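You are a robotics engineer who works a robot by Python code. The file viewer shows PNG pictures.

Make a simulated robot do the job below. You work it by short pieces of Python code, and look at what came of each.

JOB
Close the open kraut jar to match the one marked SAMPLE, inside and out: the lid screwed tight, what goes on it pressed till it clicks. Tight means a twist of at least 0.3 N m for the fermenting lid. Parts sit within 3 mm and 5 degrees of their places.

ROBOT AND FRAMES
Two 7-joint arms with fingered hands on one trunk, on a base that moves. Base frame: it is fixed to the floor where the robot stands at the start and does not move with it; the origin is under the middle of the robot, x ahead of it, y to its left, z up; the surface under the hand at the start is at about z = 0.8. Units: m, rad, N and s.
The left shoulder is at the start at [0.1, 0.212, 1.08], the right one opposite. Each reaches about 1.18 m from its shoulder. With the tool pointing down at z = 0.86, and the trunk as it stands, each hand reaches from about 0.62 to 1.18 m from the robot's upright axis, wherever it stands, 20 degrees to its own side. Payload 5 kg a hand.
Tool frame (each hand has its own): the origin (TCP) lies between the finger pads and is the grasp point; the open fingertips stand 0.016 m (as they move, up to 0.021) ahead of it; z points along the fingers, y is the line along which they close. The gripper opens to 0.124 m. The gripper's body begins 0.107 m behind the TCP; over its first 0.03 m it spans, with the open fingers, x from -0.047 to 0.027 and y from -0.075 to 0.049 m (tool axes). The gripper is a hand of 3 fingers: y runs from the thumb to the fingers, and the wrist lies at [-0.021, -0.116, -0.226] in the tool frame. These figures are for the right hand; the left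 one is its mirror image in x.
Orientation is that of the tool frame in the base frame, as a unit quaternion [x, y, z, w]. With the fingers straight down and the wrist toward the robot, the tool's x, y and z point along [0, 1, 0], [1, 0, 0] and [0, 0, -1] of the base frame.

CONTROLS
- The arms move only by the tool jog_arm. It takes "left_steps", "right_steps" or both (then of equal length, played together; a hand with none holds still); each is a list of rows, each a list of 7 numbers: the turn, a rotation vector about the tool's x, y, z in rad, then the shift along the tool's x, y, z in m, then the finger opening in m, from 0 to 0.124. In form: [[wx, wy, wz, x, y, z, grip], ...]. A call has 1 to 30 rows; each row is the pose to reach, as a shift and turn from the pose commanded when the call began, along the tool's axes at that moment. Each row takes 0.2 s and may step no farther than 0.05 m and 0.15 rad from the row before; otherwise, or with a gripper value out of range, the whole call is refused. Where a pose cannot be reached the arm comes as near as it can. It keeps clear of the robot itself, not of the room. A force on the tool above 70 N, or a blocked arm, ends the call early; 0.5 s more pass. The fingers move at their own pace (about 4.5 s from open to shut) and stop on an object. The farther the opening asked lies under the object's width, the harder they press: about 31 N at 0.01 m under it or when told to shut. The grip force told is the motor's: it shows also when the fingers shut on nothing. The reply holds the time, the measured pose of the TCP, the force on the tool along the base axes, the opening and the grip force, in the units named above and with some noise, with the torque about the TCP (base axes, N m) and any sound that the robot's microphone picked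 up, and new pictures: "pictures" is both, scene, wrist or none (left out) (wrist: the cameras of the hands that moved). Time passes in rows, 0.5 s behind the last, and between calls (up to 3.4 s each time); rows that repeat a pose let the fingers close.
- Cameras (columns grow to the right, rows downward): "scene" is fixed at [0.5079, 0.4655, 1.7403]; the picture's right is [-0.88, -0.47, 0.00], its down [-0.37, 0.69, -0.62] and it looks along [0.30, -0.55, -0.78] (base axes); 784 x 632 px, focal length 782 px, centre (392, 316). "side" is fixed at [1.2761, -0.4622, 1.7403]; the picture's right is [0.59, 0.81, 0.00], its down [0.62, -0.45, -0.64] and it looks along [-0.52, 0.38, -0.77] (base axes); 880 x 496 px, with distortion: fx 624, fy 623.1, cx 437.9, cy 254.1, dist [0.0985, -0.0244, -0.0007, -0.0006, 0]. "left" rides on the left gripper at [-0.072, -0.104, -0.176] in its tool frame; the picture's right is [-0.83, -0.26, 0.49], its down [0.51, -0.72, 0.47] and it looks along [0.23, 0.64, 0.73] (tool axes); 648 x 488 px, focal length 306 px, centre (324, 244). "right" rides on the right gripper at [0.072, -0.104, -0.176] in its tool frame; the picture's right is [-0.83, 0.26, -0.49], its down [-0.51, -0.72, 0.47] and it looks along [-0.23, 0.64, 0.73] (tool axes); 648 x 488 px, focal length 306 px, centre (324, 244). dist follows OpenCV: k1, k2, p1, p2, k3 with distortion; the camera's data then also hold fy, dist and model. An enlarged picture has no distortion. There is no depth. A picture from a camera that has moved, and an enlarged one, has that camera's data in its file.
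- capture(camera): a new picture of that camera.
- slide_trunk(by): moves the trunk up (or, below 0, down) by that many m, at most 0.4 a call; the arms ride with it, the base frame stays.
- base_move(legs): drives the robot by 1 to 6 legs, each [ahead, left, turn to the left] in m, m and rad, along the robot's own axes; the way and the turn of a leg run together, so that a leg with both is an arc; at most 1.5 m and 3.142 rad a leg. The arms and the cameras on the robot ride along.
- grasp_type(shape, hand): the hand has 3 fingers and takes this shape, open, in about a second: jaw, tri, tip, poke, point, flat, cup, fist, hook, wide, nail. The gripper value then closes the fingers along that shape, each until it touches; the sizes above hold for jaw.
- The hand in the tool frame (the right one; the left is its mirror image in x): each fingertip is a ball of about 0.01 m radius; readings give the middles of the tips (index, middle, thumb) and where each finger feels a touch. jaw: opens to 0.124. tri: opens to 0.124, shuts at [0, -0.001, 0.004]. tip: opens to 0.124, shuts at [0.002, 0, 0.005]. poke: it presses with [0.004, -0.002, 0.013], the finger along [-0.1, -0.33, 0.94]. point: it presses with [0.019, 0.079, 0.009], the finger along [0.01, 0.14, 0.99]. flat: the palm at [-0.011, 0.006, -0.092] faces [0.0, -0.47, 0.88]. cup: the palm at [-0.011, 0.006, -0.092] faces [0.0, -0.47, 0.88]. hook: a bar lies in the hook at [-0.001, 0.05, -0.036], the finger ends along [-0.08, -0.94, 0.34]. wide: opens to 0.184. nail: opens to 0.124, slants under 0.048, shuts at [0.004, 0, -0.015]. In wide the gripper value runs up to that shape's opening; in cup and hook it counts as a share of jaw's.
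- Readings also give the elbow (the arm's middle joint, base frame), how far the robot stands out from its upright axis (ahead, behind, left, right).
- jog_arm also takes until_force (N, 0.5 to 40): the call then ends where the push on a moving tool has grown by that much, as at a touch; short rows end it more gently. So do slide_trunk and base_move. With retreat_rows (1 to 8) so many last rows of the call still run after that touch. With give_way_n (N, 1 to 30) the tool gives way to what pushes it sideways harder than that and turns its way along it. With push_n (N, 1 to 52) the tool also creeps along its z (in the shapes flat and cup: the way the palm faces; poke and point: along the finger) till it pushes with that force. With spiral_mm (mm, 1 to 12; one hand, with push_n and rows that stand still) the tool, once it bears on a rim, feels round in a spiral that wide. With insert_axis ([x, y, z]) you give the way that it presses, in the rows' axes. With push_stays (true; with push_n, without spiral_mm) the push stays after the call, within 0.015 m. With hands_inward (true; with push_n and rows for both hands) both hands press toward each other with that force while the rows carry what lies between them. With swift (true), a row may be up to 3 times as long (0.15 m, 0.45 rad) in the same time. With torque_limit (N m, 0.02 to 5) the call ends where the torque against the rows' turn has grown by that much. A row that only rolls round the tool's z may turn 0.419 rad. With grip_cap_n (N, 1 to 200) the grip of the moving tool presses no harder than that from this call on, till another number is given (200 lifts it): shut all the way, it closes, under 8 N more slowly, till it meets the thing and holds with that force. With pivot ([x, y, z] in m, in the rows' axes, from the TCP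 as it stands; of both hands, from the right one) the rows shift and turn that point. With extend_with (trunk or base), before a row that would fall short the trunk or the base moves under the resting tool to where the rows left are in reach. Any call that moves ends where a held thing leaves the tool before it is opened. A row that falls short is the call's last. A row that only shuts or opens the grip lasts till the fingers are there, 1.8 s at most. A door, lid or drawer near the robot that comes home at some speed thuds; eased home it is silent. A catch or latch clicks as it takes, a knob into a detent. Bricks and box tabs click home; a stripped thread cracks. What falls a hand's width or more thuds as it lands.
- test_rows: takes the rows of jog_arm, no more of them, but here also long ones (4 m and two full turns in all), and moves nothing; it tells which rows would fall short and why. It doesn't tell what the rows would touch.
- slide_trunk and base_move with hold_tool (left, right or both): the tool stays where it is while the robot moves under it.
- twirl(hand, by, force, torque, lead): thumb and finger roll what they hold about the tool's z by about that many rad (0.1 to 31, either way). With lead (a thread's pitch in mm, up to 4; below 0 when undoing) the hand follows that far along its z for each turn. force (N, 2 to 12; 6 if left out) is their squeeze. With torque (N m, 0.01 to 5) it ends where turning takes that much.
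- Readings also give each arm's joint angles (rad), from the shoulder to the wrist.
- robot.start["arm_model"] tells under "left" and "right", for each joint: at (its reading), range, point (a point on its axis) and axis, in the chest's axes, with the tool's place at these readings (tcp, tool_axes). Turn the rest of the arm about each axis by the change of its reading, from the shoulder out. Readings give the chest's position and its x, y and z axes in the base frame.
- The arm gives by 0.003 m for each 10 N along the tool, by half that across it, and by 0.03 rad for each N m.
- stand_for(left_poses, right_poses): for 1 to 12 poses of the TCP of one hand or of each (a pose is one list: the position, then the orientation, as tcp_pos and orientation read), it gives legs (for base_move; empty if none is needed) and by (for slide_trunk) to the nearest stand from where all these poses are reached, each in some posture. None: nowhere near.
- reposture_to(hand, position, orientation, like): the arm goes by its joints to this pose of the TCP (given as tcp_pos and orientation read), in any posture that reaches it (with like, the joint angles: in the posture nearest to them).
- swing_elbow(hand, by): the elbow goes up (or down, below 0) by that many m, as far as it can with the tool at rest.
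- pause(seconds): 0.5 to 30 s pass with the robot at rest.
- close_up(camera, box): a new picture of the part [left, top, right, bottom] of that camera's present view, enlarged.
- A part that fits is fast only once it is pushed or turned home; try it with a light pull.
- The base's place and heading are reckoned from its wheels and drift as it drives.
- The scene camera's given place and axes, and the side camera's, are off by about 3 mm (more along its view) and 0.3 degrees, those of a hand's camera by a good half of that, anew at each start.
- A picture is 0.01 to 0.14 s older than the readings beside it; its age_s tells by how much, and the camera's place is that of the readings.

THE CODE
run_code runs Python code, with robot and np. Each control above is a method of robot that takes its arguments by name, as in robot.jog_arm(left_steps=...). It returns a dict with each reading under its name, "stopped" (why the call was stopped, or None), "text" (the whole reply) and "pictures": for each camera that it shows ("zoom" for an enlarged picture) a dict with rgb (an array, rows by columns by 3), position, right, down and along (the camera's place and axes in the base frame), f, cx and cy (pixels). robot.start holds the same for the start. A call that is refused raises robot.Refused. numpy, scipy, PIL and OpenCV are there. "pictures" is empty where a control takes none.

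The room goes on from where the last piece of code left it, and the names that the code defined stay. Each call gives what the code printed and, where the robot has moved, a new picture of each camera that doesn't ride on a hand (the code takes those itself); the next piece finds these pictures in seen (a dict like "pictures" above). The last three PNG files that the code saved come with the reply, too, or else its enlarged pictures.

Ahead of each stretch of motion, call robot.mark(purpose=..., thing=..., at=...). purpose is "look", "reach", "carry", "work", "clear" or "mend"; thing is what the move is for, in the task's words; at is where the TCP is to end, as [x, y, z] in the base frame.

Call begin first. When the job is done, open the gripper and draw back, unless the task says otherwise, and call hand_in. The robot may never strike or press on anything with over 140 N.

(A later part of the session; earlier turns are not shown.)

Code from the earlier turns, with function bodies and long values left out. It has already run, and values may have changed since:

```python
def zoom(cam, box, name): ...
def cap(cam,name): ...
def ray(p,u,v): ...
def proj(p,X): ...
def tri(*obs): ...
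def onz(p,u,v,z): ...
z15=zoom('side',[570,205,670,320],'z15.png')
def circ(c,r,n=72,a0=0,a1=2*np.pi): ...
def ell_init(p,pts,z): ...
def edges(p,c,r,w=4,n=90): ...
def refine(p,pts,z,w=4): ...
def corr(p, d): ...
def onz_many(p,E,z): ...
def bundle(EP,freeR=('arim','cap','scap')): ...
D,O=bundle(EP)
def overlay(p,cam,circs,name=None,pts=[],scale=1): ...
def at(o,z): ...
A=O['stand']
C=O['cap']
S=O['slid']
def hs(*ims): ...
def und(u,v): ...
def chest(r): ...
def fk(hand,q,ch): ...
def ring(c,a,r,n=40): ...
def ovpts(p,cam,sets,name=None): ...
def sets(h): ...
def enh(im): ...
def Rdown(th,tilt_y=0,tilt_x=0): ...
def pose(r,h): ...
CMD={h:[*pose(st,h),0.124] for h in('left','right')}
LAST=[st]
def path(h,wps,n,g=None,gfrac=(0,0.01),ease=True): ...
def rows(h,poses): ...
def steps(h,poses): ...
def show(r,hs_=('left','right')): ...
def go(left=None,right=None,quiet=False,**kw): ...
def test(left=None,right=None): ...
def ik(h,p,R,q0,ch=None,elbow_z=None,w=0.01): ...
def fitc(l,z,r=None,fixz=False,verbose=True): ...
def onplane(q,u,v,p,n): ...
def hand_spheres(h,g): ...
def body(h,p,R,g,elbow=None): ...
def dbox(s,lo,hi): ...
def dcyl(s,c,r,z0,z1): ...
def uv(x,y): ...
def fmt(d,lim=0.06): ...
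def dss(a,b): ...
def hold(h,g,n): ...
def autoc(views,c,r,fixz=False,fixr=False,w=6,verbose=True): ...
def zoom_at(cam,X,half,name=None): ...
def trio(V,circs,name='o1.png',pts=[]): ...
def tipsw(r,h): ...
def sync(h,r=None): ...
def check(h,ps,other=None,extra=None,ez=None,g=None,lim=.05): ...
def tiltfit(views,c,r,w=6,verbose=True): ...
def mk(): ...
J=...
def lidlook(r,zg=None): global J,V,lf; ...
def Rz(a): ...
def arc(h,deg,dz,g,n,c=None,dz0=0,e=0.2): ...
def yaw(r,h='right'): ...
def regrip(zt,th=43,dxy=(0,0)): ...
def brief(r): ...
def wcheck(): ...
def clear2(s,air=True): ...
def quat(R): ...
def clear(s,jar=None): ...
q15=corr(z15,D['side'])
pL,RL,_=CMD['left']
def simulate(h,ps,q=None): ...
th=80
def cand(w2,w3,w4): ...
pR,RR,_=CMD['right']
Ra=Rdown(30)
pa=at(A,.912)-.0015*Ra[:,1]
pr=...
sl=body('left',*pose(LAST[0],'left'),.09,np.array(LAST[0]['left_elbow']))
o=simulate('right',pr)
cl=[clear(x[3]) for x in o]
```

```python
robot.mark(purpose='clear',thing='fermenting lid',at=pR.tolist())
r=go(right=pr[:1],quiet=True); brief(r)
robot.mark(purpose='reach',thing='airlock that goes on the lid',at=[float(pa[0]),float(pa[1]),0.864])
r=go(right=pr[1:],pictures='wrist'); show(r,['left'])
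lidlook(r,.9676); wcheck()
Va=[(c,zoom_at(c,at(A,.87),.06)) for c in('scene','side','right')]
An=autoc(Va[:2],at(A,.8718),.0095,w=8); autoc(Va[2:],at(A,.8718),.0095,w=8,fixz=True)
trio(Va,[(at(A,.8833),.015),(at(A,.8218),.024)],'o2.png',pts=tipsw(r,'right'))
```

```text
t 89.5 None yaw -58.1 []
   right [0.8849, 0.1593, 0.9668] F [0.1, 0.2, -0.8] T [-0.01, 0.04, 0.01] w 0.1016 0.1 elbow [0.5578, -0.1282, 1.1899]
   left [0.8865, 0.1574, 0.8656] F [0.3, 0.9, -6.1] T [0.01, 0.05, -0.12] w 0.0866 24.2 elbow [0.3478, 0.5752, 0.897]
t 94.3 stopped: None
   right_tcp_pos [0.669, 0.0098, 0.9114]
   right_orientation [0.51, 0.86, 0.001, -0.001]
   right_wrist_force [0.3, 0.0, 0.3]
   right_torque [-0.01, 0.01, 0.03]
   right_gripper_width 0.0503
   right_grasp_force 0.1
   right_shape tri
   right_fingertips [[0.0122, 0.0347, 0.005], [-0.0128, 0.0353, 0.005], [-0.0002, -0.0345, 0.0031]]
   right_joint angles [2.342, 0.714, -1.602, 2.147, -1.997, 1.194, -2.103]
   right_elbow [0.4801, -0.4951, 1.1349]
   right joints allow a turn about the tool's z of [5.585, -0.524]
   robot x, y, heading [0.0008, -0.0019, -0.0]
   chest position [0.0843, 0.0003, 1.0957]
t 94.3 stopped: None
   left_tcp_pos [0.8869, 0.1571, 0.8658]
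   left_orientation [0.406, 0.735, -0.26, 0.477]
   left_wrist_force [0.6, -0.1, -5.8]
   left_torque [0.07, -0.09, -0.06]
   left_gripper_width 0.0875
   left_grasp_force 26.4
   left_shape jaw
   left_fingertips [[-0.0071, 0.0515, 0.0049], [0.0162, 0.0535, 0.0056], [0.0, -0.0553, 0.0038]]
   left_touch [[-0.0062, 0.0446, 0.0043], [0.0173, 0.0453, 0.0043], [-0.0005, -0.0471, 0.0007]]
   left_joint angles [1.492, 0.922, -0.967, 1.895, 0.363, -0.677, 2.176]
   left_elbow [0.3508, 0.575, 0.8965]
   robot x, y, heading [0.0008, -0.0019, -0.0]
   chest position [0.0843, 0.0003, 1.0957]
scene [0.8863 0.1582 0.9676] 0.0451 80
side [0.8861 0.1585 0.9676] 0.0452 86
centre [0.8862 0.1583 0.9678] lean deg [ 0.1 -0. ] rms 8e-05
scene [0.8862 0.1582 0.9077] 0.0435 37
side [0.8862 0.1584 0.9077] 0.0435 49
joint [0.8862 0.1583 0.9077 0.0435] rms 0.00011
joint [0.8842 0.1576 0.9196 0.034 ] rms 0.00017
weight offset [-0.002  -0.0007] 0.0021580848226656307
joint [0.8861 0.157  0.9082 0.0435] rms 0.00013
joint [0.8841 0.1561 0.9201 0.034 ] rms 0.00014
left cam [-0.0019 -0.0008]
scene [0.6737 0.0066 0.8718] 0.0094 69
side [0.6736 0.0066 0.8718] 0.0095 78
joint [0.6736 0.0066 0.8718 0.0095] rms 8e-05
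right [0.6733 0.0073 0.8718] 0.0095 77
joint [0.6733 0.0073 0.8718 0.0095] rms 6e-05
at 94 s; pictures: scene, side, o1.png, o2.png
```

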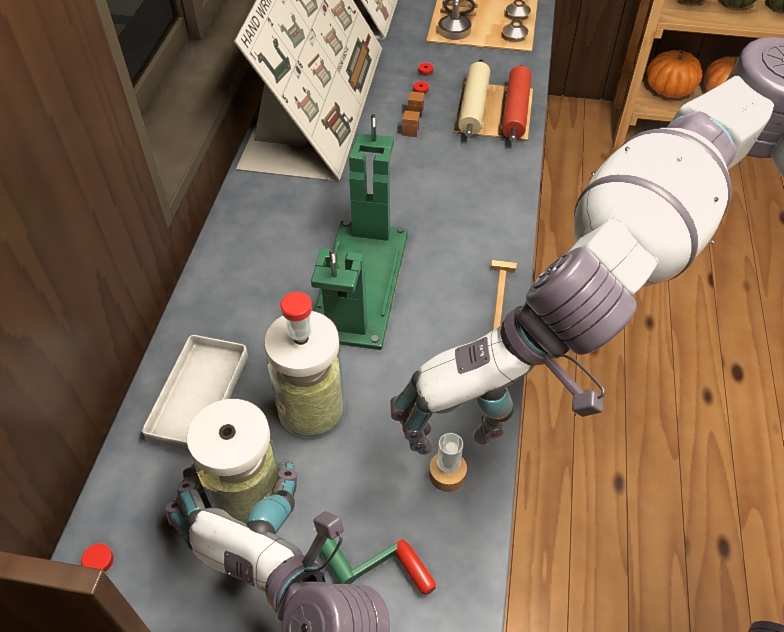

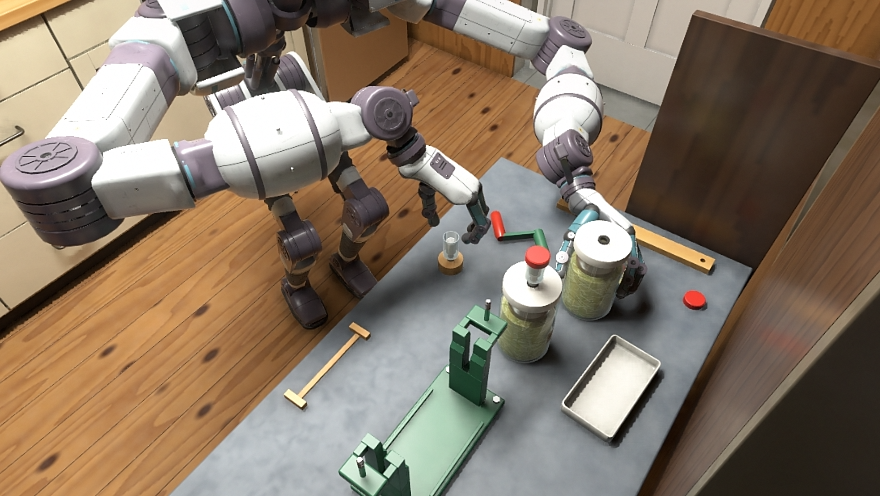

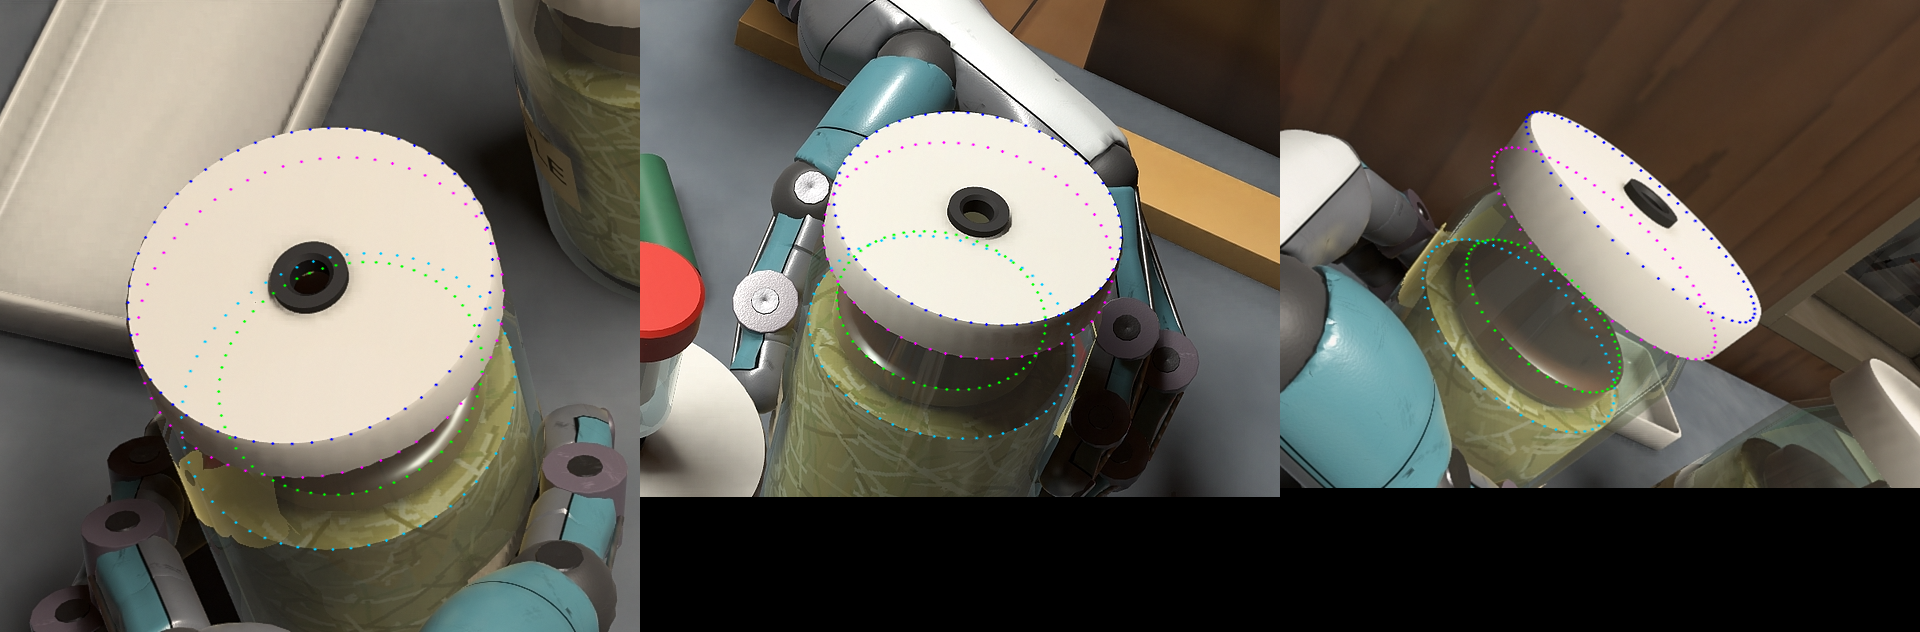

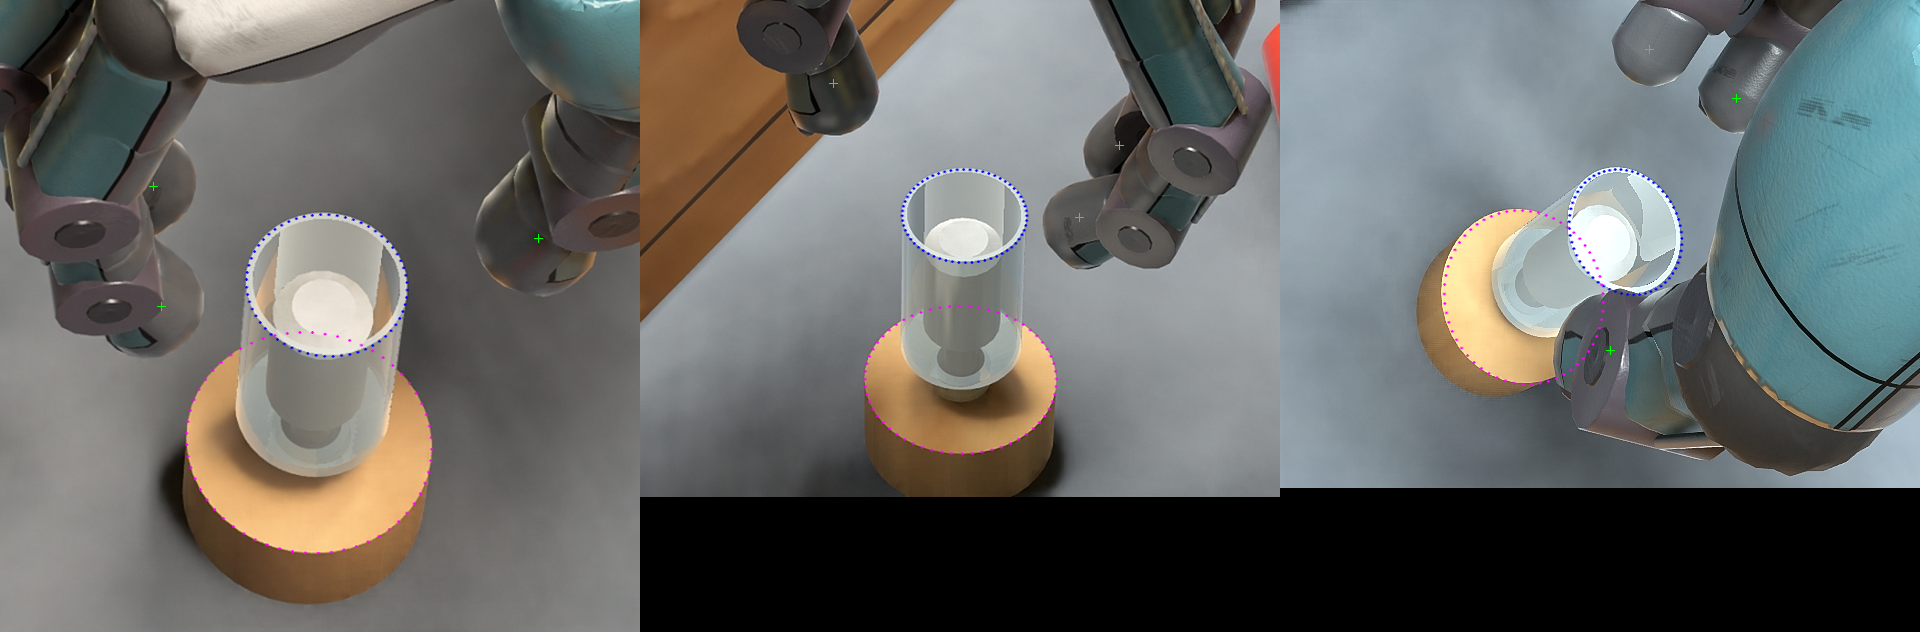

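```python
sync('right'); pa=np.array([.6722,.0054,.865])
pr=path('right',[(pa+[-.0003,.0004,.028],Ra),(pa,Ra)],7,g=.042,gfrac=(.5,1))
r=go(right=pr,quiet=True); brief(r); print(tipsw(r,'right'))
err=pa-pose(r,'right')[0]; print('err',err)
pc=pa+at(err*.6,0)
r=go(right=[(pc,Ra,.038),(pc,Ra,.012),(pc,Ra,.012)],grip_cap_n=24)
Va=[(c,zoom_at(c,at(A,.86),.06)) for c in('scene','side','right')]
An=autoc(Va[:2],at(A,.8718),.0095,w=8); autoc(Va[:2],at(A,.8218),.024,w=8)
trio(Va,[(at(A,.8833),.015),(at(A,.8218),.024)],'o2.png',pts=tipsw(r,'right'))
```

```text
t 96.2 None yaw 30.0 []
   right [0.6731, 0.0058, 0.8649] F [0.9, -0.8, -0.1] T [0.0, 0.01, 0.02] w 0.0426 0.1 elbow [0.4808, -0.5029, 1.1121]
   left [0.8869, 0.1571, 0.8658] F [-0.2, 0.2, -4.5] T [0.09, -0.08, -0.04] w 0.0875 26.4 elbow [0.3533, 0.5757, 0.8923]
[array([0.6934, 0.031 , 0.8601]), array([0.7067, 0.0102, 0.8609]), array([ 0.6453, -0.0109,  0.8613])]
err [-0.0009 -0.0004  0.0001]
t 98.4 stopped: None
   right_tcp_pos [0.6723, 0.0067, 0.864]
   right_orientation [0.5, 0.866, 0.0, -0.001]
   right_wrist_force [0.0, -0.1, 0.9]
   right_mean force [-0.04, 0.15, 0.06]
   right_torque [0.0, 0.0, -0.02]
   right_gripper_width 0.0197
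   right_grasp_force 23.7
   right_shape tri
   right_fingertips [[0.0135, 0.0201, 0.0048], [-0.0134, 0.0191, 0.0031], [0.0005, -0.02, 0.0029]]
   right_touch [[0.0109, 0.0143, 0.0055], [-0.008, 0.014, 0.0039], [0.0007, -0.0134, 0.0034]]
   right_joint angles [2.293, 0.724, -1.648, 2.147, -2.068, 1.138, -2.112]
   right_elbow [0.4797, -0.5011, 1.1106]
   right joints allow a turn about the tool's z of [5.585, -0.524]
   robot x, y, heading [0.0008, -0.0019, -0.0]
   chest position [0.0858, 0.001, 1.0929]
scene [0.6749 0.0075 0.8718] 0.0094 60
side [0.6746 0.0079 0.8718] 0.0094 66
joint [0.6748 0.0077 0.8722 0.0094] rms 9e-05
scene [0.6736 0.0067 0.8218] 0.024 56
side [0.6735 0.0067 0.8218] 0.024 58
joint [0.6736 0.0067 0.8219 0.024 ] rms 6e-05
at 98 s; pictures: scene, side, o2.png
```

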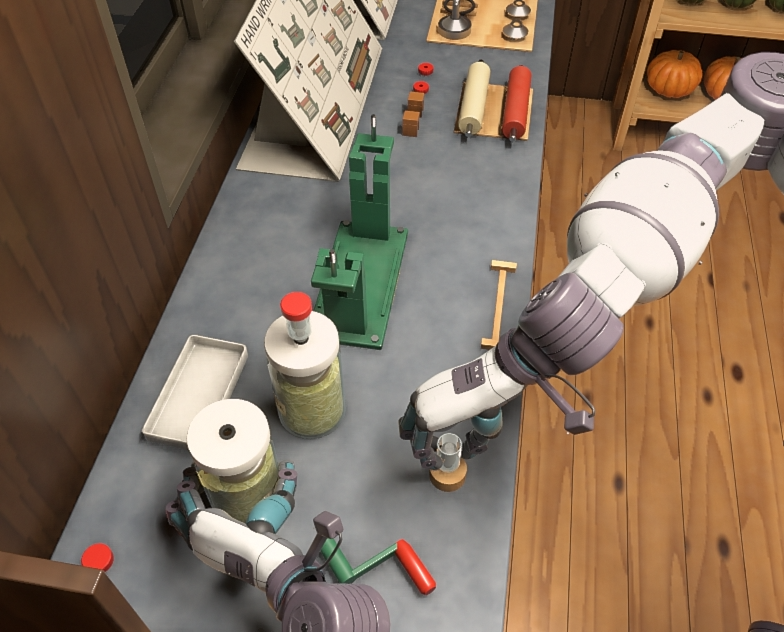

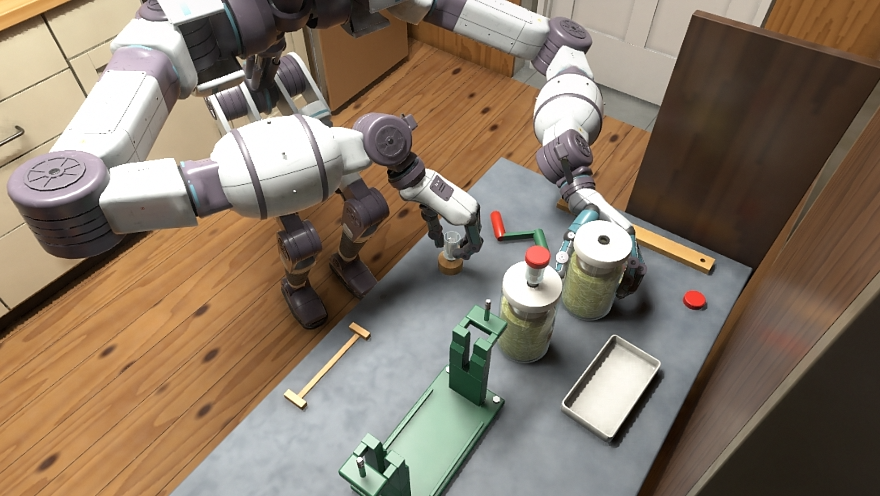

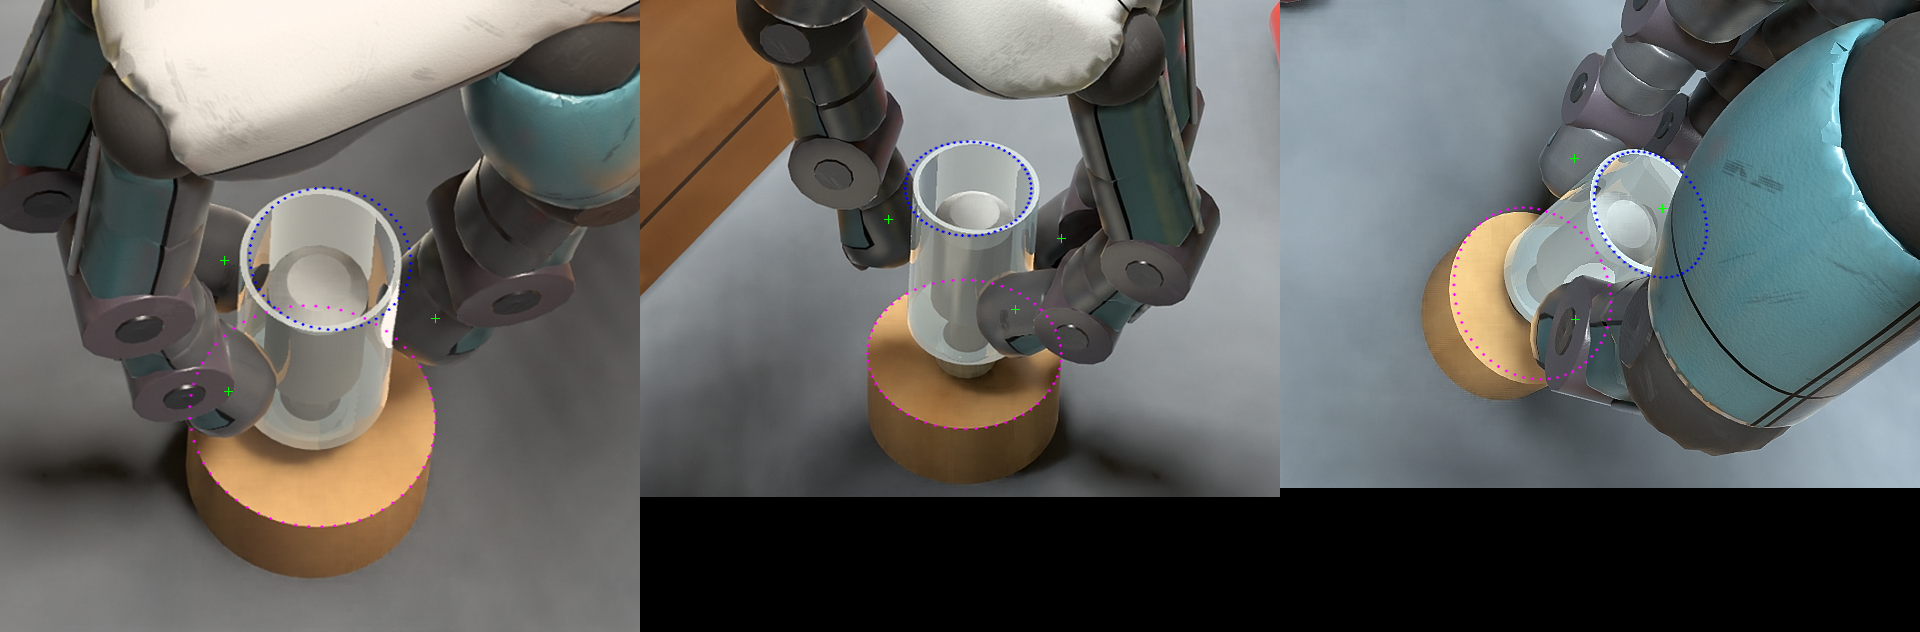

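```python
p_,R_=pose(LAST[0],'right'); at_tool=R_.T@(An[:3]-p_); print('float top in tool',at_tool)
robot.mark(purpose='clear',thing='kraut jar',at=LAST[0]['left_tcp_pos'])
r=robot.grasp_type(shape='tri',hand='left'); LAST[0]=r; show(r,['left']); sync('left'); CMD['left'][2]=.118
c0=CMD['right'][0]
robot.mark(purpose='carry',thing='airlock that goes on the lid',at=(c0+[0,0,.06]).tolist())
pr=path('right',[(c0+[0,0,.06],Ra)],9)
r=go(right=pr)
p_,R_=pose(r,'right'); g=p_+R_@at_tool
Va=[(c,zoom_at(c,g-[0,0,.04],.07)) for c in('scene','side','right')]
An=autoc(Va[:2],g,.0095,w=8)
trio(Va,[(An[:3]+[0,0,.0115],.015),(An[:3]-[0,0,.05],.007),(An[:3]-[0,0,.07],.004),(at(A,.8218),.024)],'o2.png')
```

```text
float top in tool [-0.0004  0.0027 -0.0082]
t 99.3 stopped: None
   left_tcp_pos [0.8866, 0.1569, 0.8657]
   left_orientation [0.405, 0.736, -0.261, 0.476]
   left_wrist_force [-0.3, 0.5, 0.3]
   left_torque [-0.03, 0.0, 0.02]
   left_gripper_width 0.1165
   left_grasp_force 0.1
   left_shape tri
   left_fingertips [[-0.0118, 0.0686, 0.0052], [0.0134, 0.0697, 0.0053], [-0.0011, -0.0676, 0.0036]]
   left_joint angles [1.496, 0.922, -0.963, 1.899, 0.368, -0.681, 2.176]
   left_elbow [0.3523, 0.5757, 0.8923]
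   robot x, y, heading [0.0008, -0.0019, -0.0]
   chest position [0.0854, 0.0008, 1.093]
t 102.6 stopped: None
   right_tcp_pos [0.6729, 0.0042, 0.9242]
   right_orientation [0.5, 0.866, 0.0, 0.0]
   right_wrist_force [-0.1, 0.2, 0.0]
   right_torque [-0.04, 0.04, 0.0]
   right_gripper_width 0.0197
   right_grasp_force 24.0
   right_shape tri
   right_fingertips [[0.0119, 0.0206, 0.0054], [-0.013, 0.0199, 0.0035], [0.0005, -0.02, 0.0029]]
   right_touch [[0.0102, 0.0139, 0.0053], [-0.0076, 0.0147, 0.0048], [-0.0002, -0.0133, 0.0026]]
   right_joint angles [2.386, 0.726, -1.604, 2.136, -1.943, 1.178, -2.152]
   right_elbow [0.4739, -0.5026, 1.1463]
   right joints allow a turn about the tool's z of [5.585, -0.524]
   robot x, y, heading [0.0008, -0.0019, -0.0]
   chest position [0.0844, 0.0004, 1.0894]
scene [0.6749 0.0068 0.9324] 0.0093 45
side [0.6761 0.0051 0.9324] 0.0094 67
joint [0.6751 0.006  0.9309 0.0094] rms 0.00011
at 103 s; pictures: scene, side, o2.png
```

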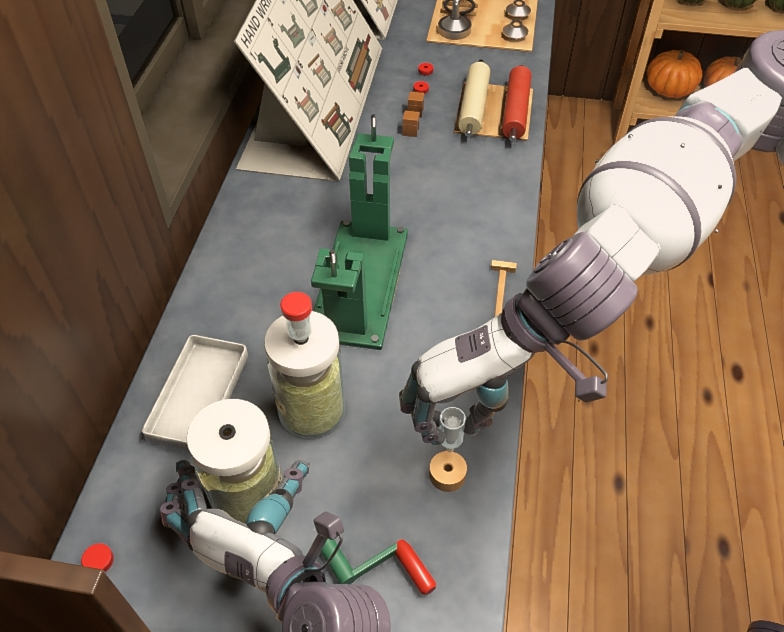

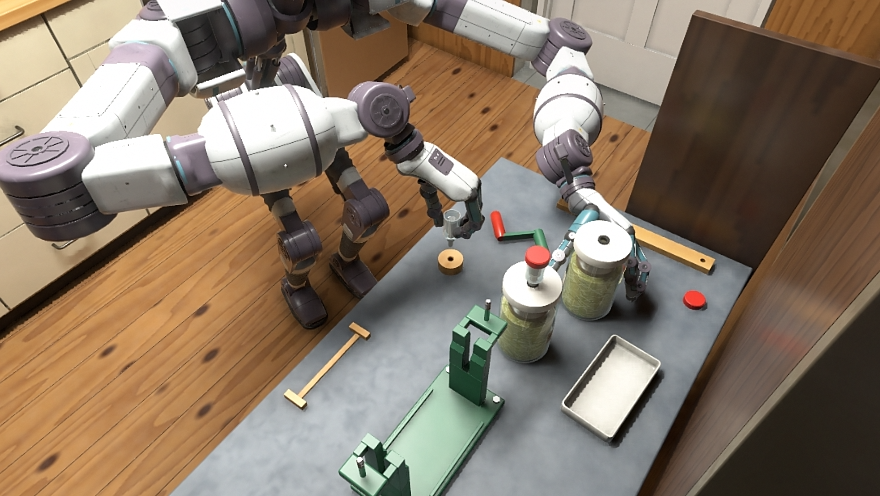

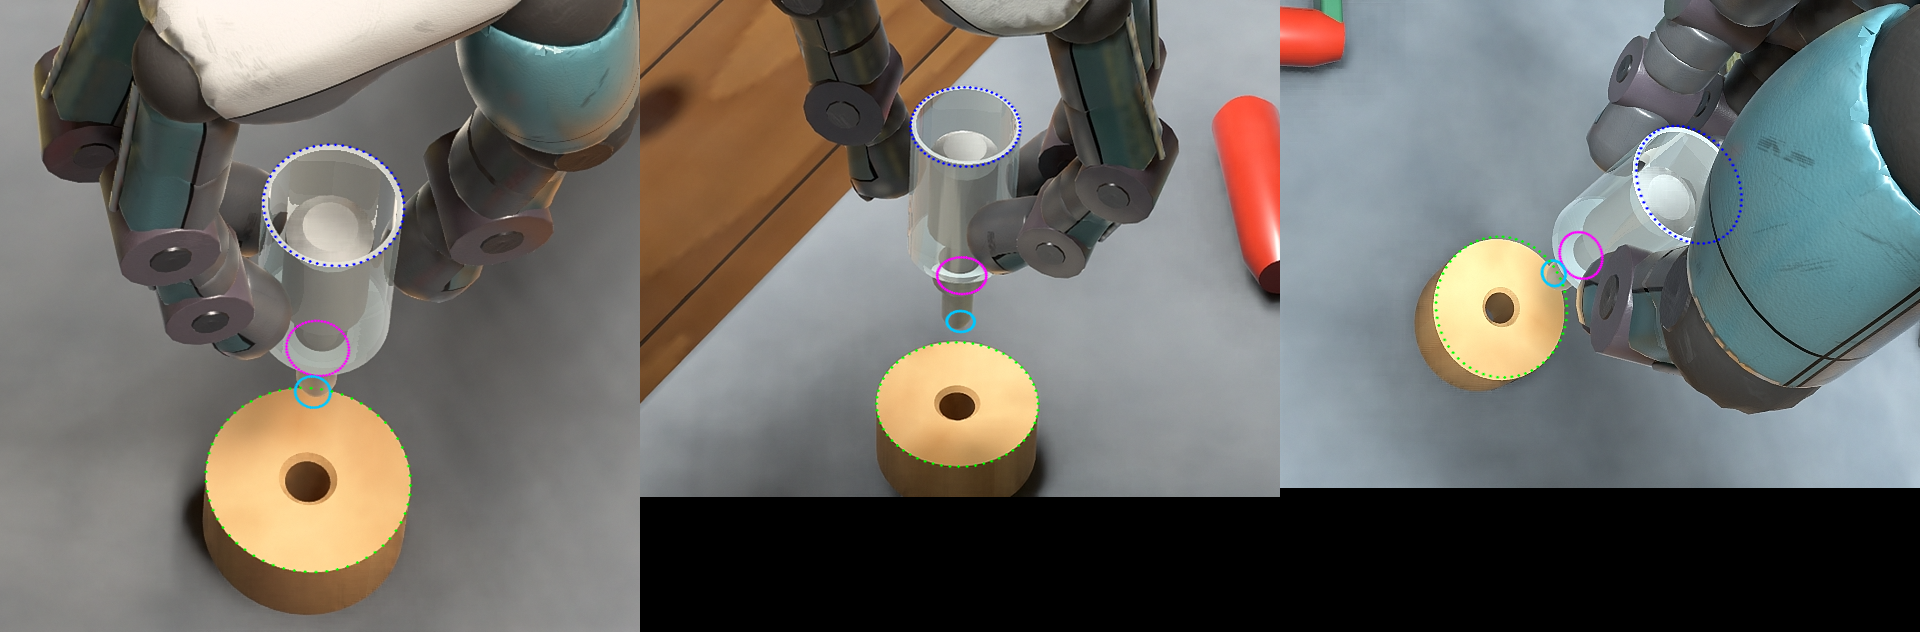

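```python
sync('left'); pL,RL,_=CMD['left']; th=80
sr=body('right',*pose(LAST[0],'right'),.03,np.array(LAST[0]['right_elbow']))
pl,oL=cand([.853,.255,.99,52,-45],[.948,.277,1.005,70,-18,-7],[.998,.306,.925,79,-3,-4])
print('other',min(dss(x[3],sr) for x in oL),oL[-1][2]); test(left=pl+[(at(C,.812),Rdown(th),.05)])
Vc=[('scene',zoom_at('scene',at(C,.806),.035)),('side',zoom_at('side',at(C,.806),.035))]
C=np.array([1.0024,.3143,.812,.018])
cs=[(at(C,.812),.0165),(at(C,.8105),.018),(at(C,.80),.018)]; trio(Vc,cs,'o1.png')
```

```text
(np.float64(0.031), 0.117) q6 -1.93 err 0.0
    panel [88, 85, 81, 75, 69, 65, 61, 58, 53, 48, 45, 48, 51, 57, 58, 44, 36, 30, 27, 31, 29, 27, 26, 25, 24, 24]
    jar [7, 9, 11, 15, 21, 28, 28, 28, 27, 28, 31, 28, 22, 21, 24, 33, 45, 59, 72, 81, 82, 72, 64, 57, 51, 46]
    wall [99, 99, 99, 99, 99, 99, 99, 99, 99, 99, 99, 99, 99, 99, 99, 99, 97, 79, 64, 55, 52, 50, 48, 47, 46, 46]
    sample [75, 85, 95, 99, 99, 99, 99, 99, 99, 99, 99, 99, 99, 99, 99, 99, 99, 99, 99, 99, 99, 99, 99, 99, 99, 99]
other 0.14566164245063362 [0.552  0.3662 1.0273]
every row is in reach
left fingertips at the last pose, as now bent (base frame): [[1.026, 0.379, 0.806], [1.002, 0.386, 0.807], [0.99, 0.242, 0.81]]
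at 105 s; pictures: scene, side, o1.png
```

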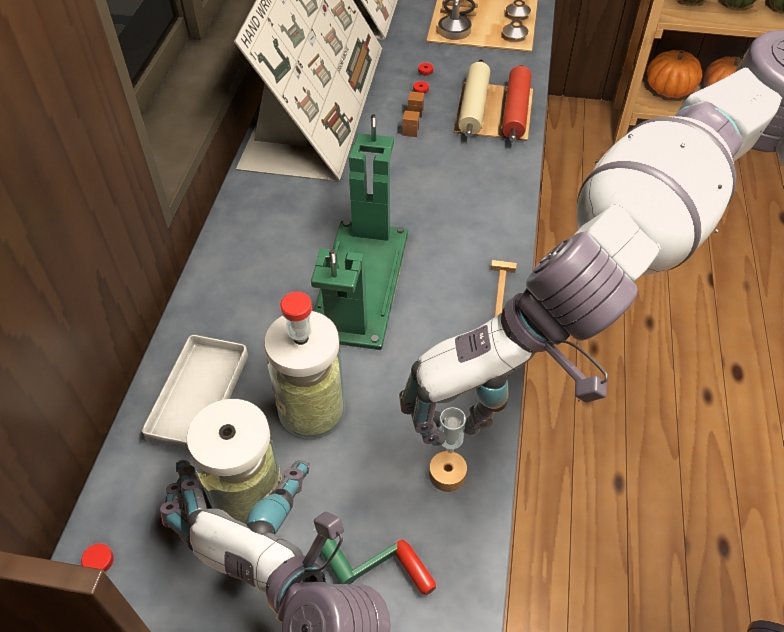

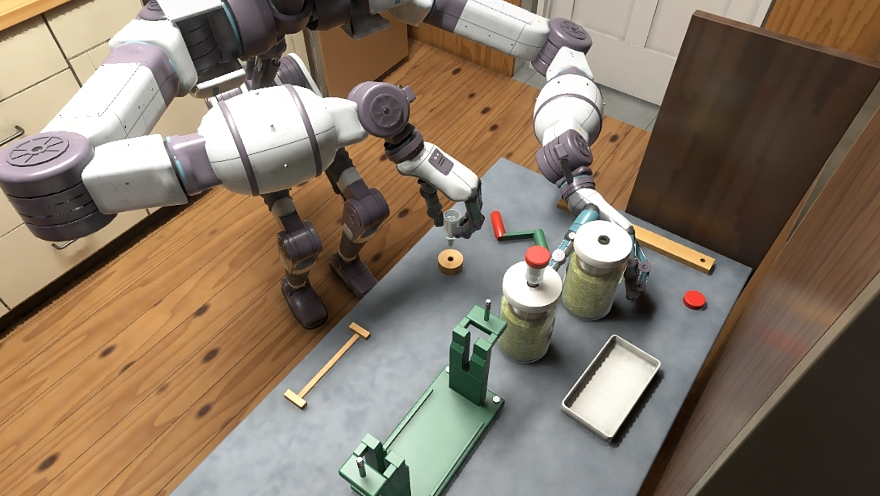

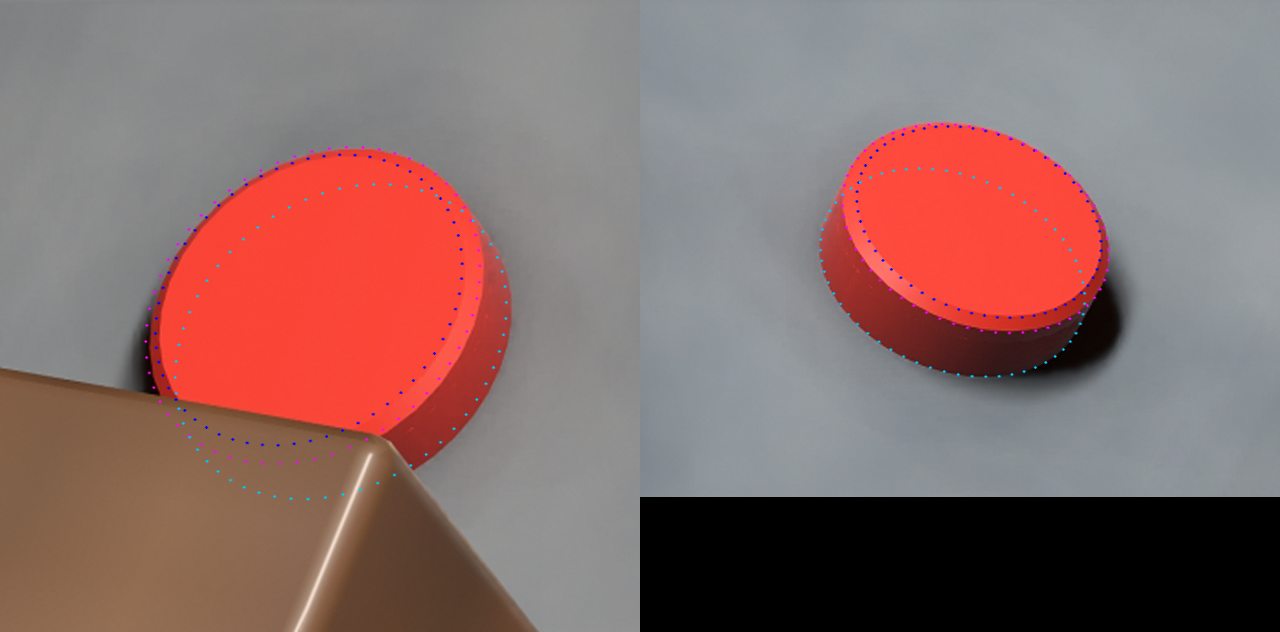

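```python
C=np.array([1.0021,.3143,.812,.018])
robot.mark(purpose='reach',thing='red cap of the airlock',at=[1.002,.313,.813])
r=go(left=pl,pictures='wrist'); brief(r)
s=body('left',*pose(r,'left'),.054,np.array(r['left_elbow'])); print(fmt(clear(s)))
Vc=[(c,zoom_at(c,at(C,.825),.06)) for c in('scene','side','left')]
cs=[(at(C,.812),.0165),(at(C,.80),.018)]; trio(Vc,cs,'o1.png',pts=tipsw(r,'left'))
```

```text
t 111.2 stopped: None
   left_tcp_pos [1.0007, 0.3139, 0.8501]
   left_orientation [0.088, 0.996, 0.0, 0.0]
   left_wrist_force [0.3, -0.7, -0.1]
   left_torque [0.01, 0.03, 0.0]
   left_gripper_width 0.0543
   left_grasp_force 0.0
   left_shape tri
   left_fingertips [[-0.0124, 0.0371, 0.0053], [0.0117, 0.0381, 0.0056], [0.0009, -0.038, 0.0033]]
   left_joint angles [2.066, 0.396, -1.241, 0.89, 0.654, -1.843, 1.719]
   left_elbow [0.552, 0.3637, 1.0287]
   left joints allow a turn about the tool's z of [2.618, -0.524]
   robot x, y, heading [0.0008, -0.0019, -0.0]
   chest position [0.0843, -0.0009, 1.0925]
t 111.2 None yaw 30.0 []
   right [0.673, 0.0044, 0.9241] F [-0.2, 0.5, -0.3] T [0.04, -0.03, 0.01] w 0.0194 22.7 elbow [0.4771, -0.5003, 1.146]
   left [1.0007, 0.3139, 0.8501] F [0.3, -0.7, -0.1] T [0.01, 0.03, 0.0] w 0.0543 0.0 elbow [0.552, 0.3637, 1.0287]
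{'table': 0.035, 'panel': 0.026, 'wall': 0.048, 'bar': 0.03, 'jar': 0.047}
at 111 s; pictures: scene, side, o1.png
```

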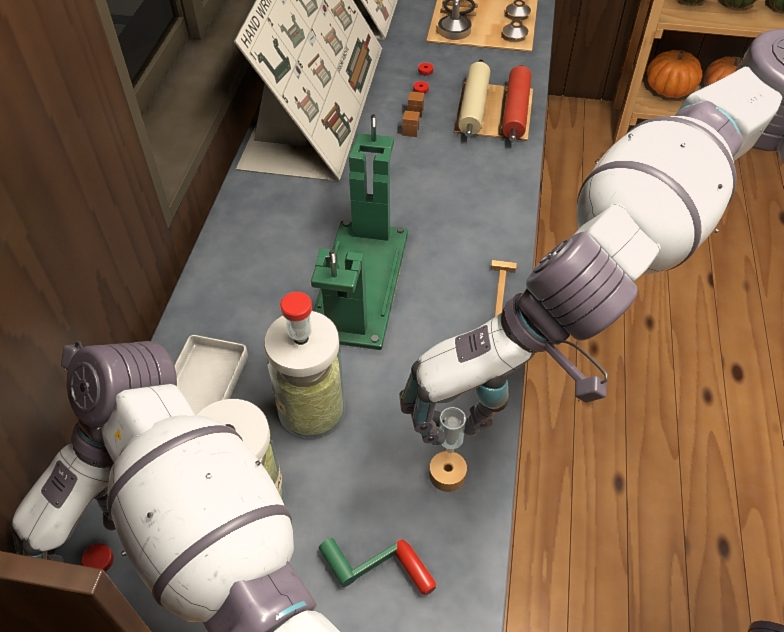

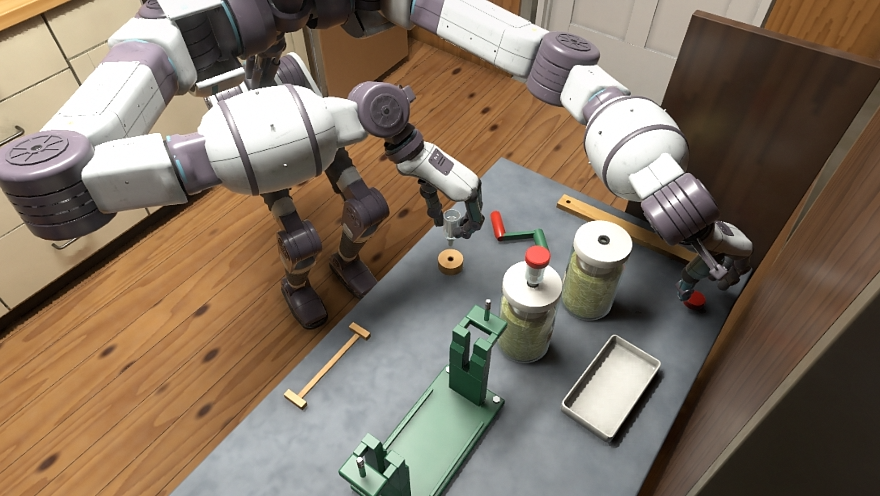

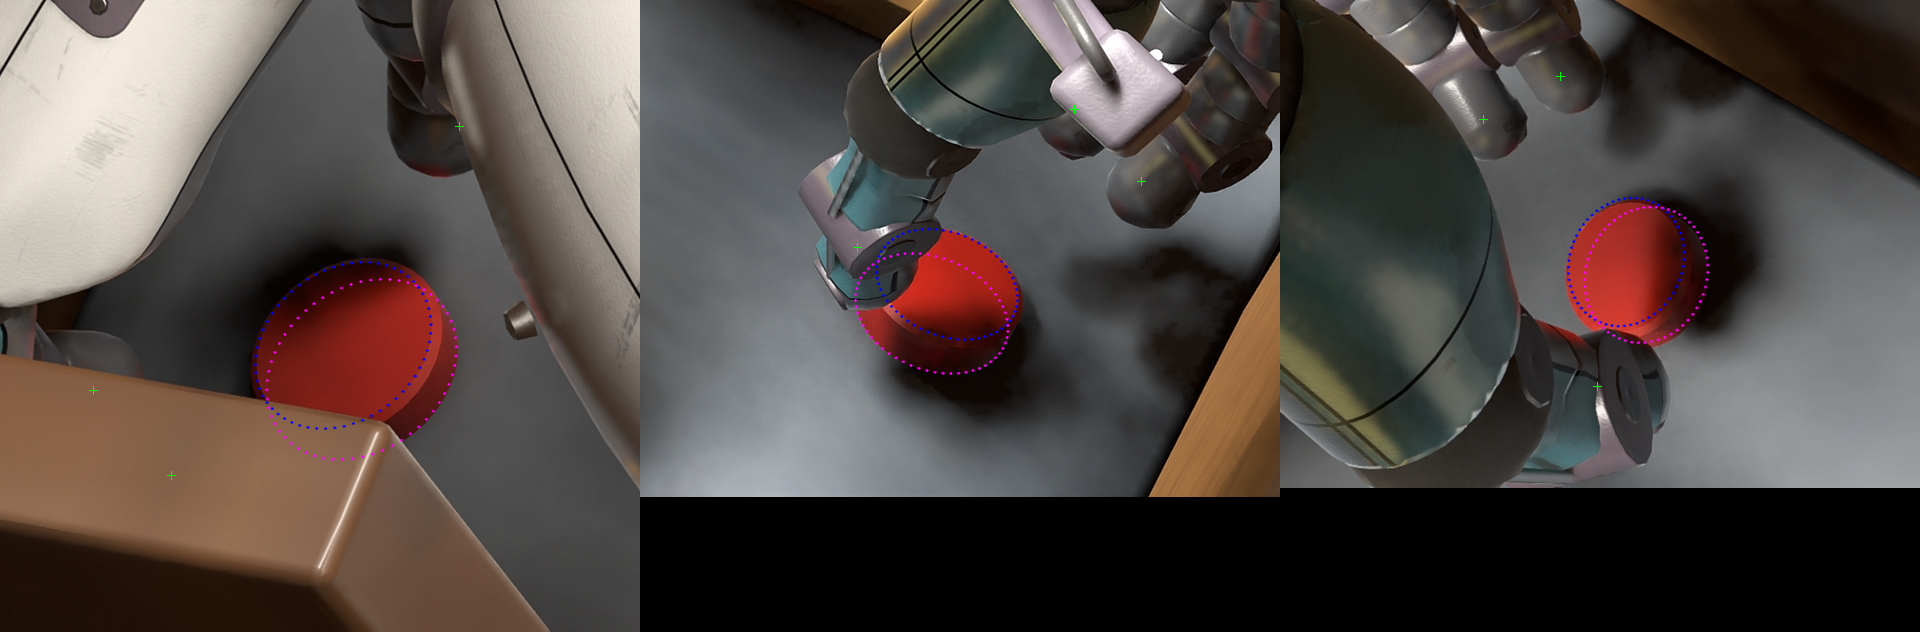

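```python
sync('left'); Rk=Rdown(80,0,-1); pk=np.array([1.0016,.3123,0])
pl=[(at(pk,z),Rk,g) for z,g in[(.846,.052),(.841,.05),(.836,.047),(.831,.044),(.826,.041),(.822,.041),(.819,.041),(.817,.041),(.8155,.041),(.814,.041),(.8125,.041),(.811,.041),(.8095,.041)]]
r=go(left=pl,until_force=3.5,pictures='wrist')
s=body('left',*pose(r,'left'),.041,np.array(r['left_elbow'])); print(fmt(clear(s))); print(tipsw(r,'left'))
Vc=[(c,zoom_at(c,at(C,.812),.045)) for c in('scene','side','left')]
trio(Vc,cs,'o1.png',pts=tipsw(r,'left'))
```

```text
t 113.9 stopped: stopped in row 11 (left hand): the force on the tool changed by as much as was asked; the commanded pose now lies on the row's line, as far along as the tool got
   left_tcp_pos [1.003, 0.3125, 0.8176]
   left_orientation [0.086, 0.996, 0.007, 0.002]
   left_wrist_force [0.5, -0.5, 0.4]
   left_torque [-0.04, -0.01, -0.02]
   left_gripper_width 0.0398
   left_grasp_force 0.1
   left_shape tri
   left_fingertips [[-0.0115, 0.0298, 0.0051], [0.0122, 0.0297, 0.0041], [0.0003, -0.03, 0.0043]]
   left_touch [None, None, [-0.0048, -0.036, 0.0175]]
   left_joint angles [2.026, 0.389, -1.241, 0.885, 0.625, -1.813, 1.74]
   left_elbow [0.5505, 0.3615, 1.0095]
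   left joints allow a turn about the tool's z of [2.618, -0.349]
   robot x, y, heading [0.0008, -0.0019, -0.0]
   chest position [0.084, -0.001, 1.0925]
   stopped in row 11 (left hand) the force on the tool changed by as much as was asked; the commanded pose now lies on the row's line, as far along as the tool got
{'table': 0.002, 'panel': 0.029, 'wall': 0.048, 'bar': 0.013, 'jar': 0.023}
[array([1.0195, 0.34  , 0.813 ]), array([0.9961, 0.3439, 0.8139]), array([0.9976, 0.2831, 0.8129])]
at 114 s; pictures: scene, side, o1.png
```

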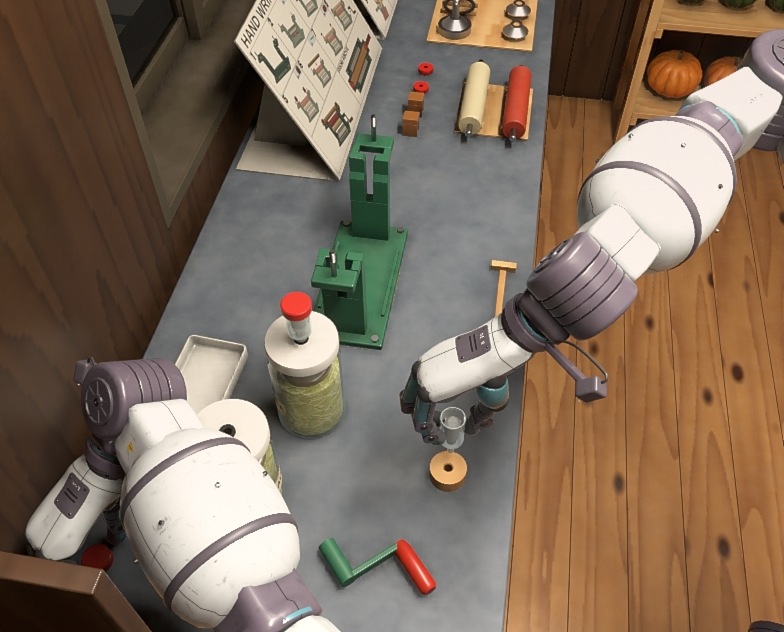

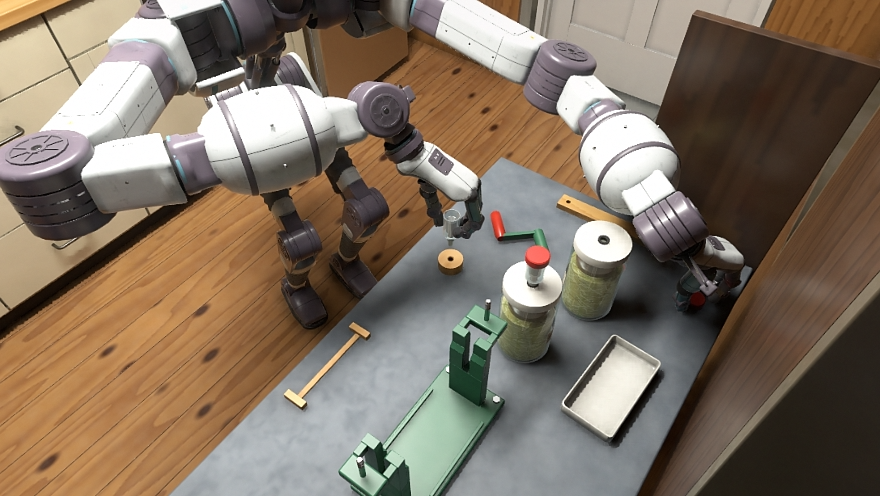

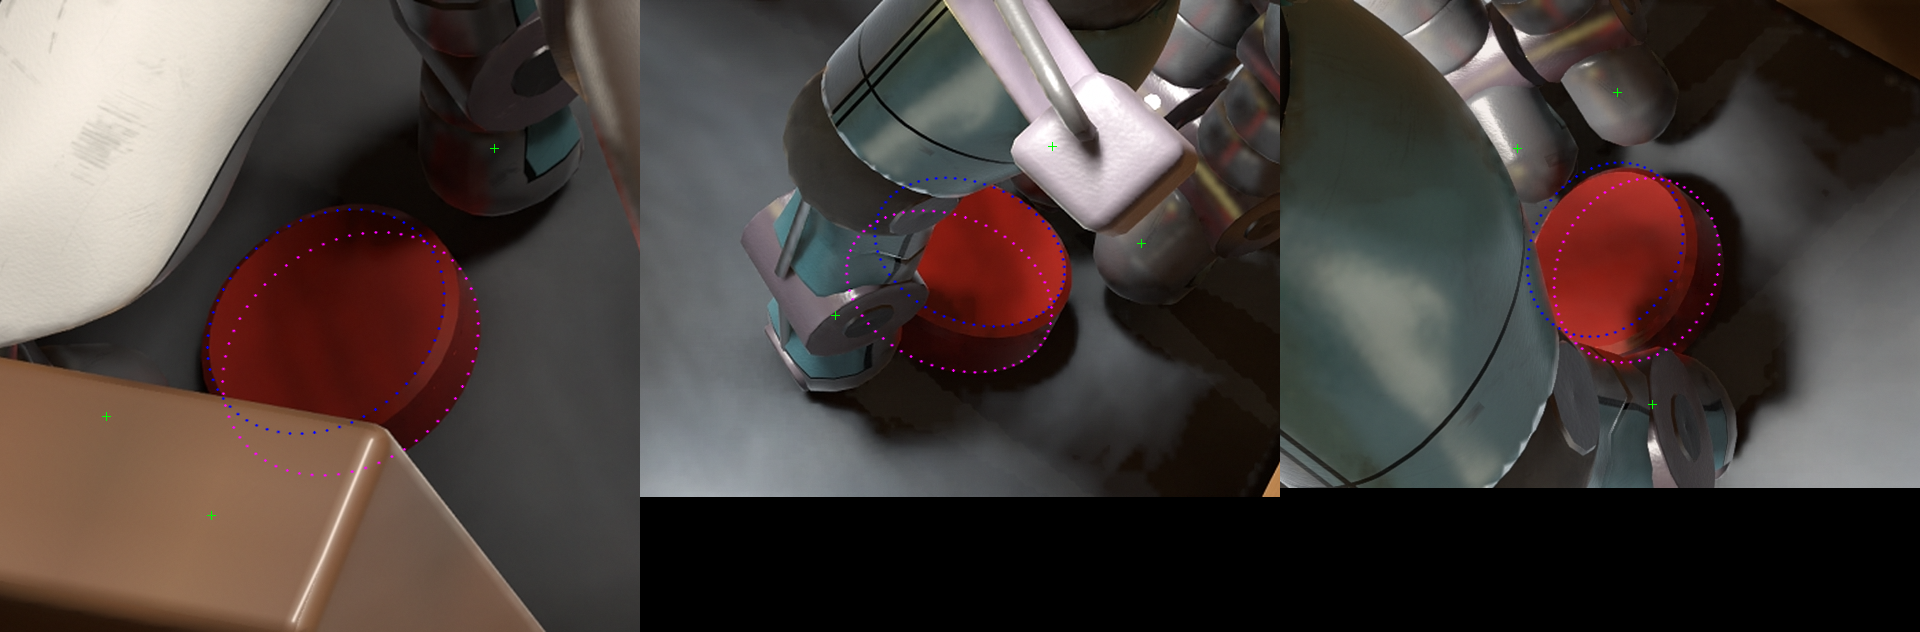

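```python
c0=CMD['left'][0]+[-.0005,0,-.0009]; Rk=Rdown(80,0,.6)
r=go(left=[(c0,Rk,.040)]*3+[(c0,Rk,.018)]*2,push_n=3,grip_cap_n=8,pictures='wrist')
p_,R_=pose(r,'left'); print(tipsw(r,'left'),[None if t is None else p_+R_@np.array(t) for t in r.get('left_touch',[])])
Vc=[(c,zoom_at(c,at(C,.812),.045)) for c in('scene','side','left')]
trio(Vc,cs,'o1.png',pts=tipsw(r,'left'))
```

```text
t 115.9 stopped: None
   left_tcp_pos [1.0022, 0.3119, 0.8165]
   left_orientation [0.086, 0.996, -0.005, 0.0]
   left_wrist_force [-0.5, -0.2, 2.9]
   left_mean force [0.28, 0.54, 2.48]
   left_torque [0.01, -0.01, -0.01]
   left_gripper_width 0.0298
   left_grasp_force 8.1
   left_shape tri
   left_fingertips [[-0.0116, 0.0232, 0.0049], [0.0121, 0.0236, 0.0049], [-0.0004, -0.025, 0.0033]]
   left_touch [[-0.0089, 0.0184, 0.0059], [0.0081, 0.0176, 0.0051], [0.0006, -0.0149, 0.0061]]
   left_joint angles [2.025, 0.391, -1.229, 0.88, 0.637, -1.81, 1.735]
   left_elbow [0.5471, 0.3635, 1.0086]
   left joints allow a turn about the tool's z of [2.618, -0.349]
   robot x, y, heading [0.0008, -0.0019, -0.0]
   chest position [0.084, -0.0009, 1.0925]
[array([1.0176, 0.3327, 0.8114]), array([0.9943, 0.3372, 0.8114]), array([0.9983, 0.2872, 0.8134])] [array([1.0141, 0.3284, 0.8104]), array([0.9972, 0.3306, 0.8112]), array([0.999 , 0.2973, 0.8105])]
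at 116 s; pictures: scene, side, o1.png
```

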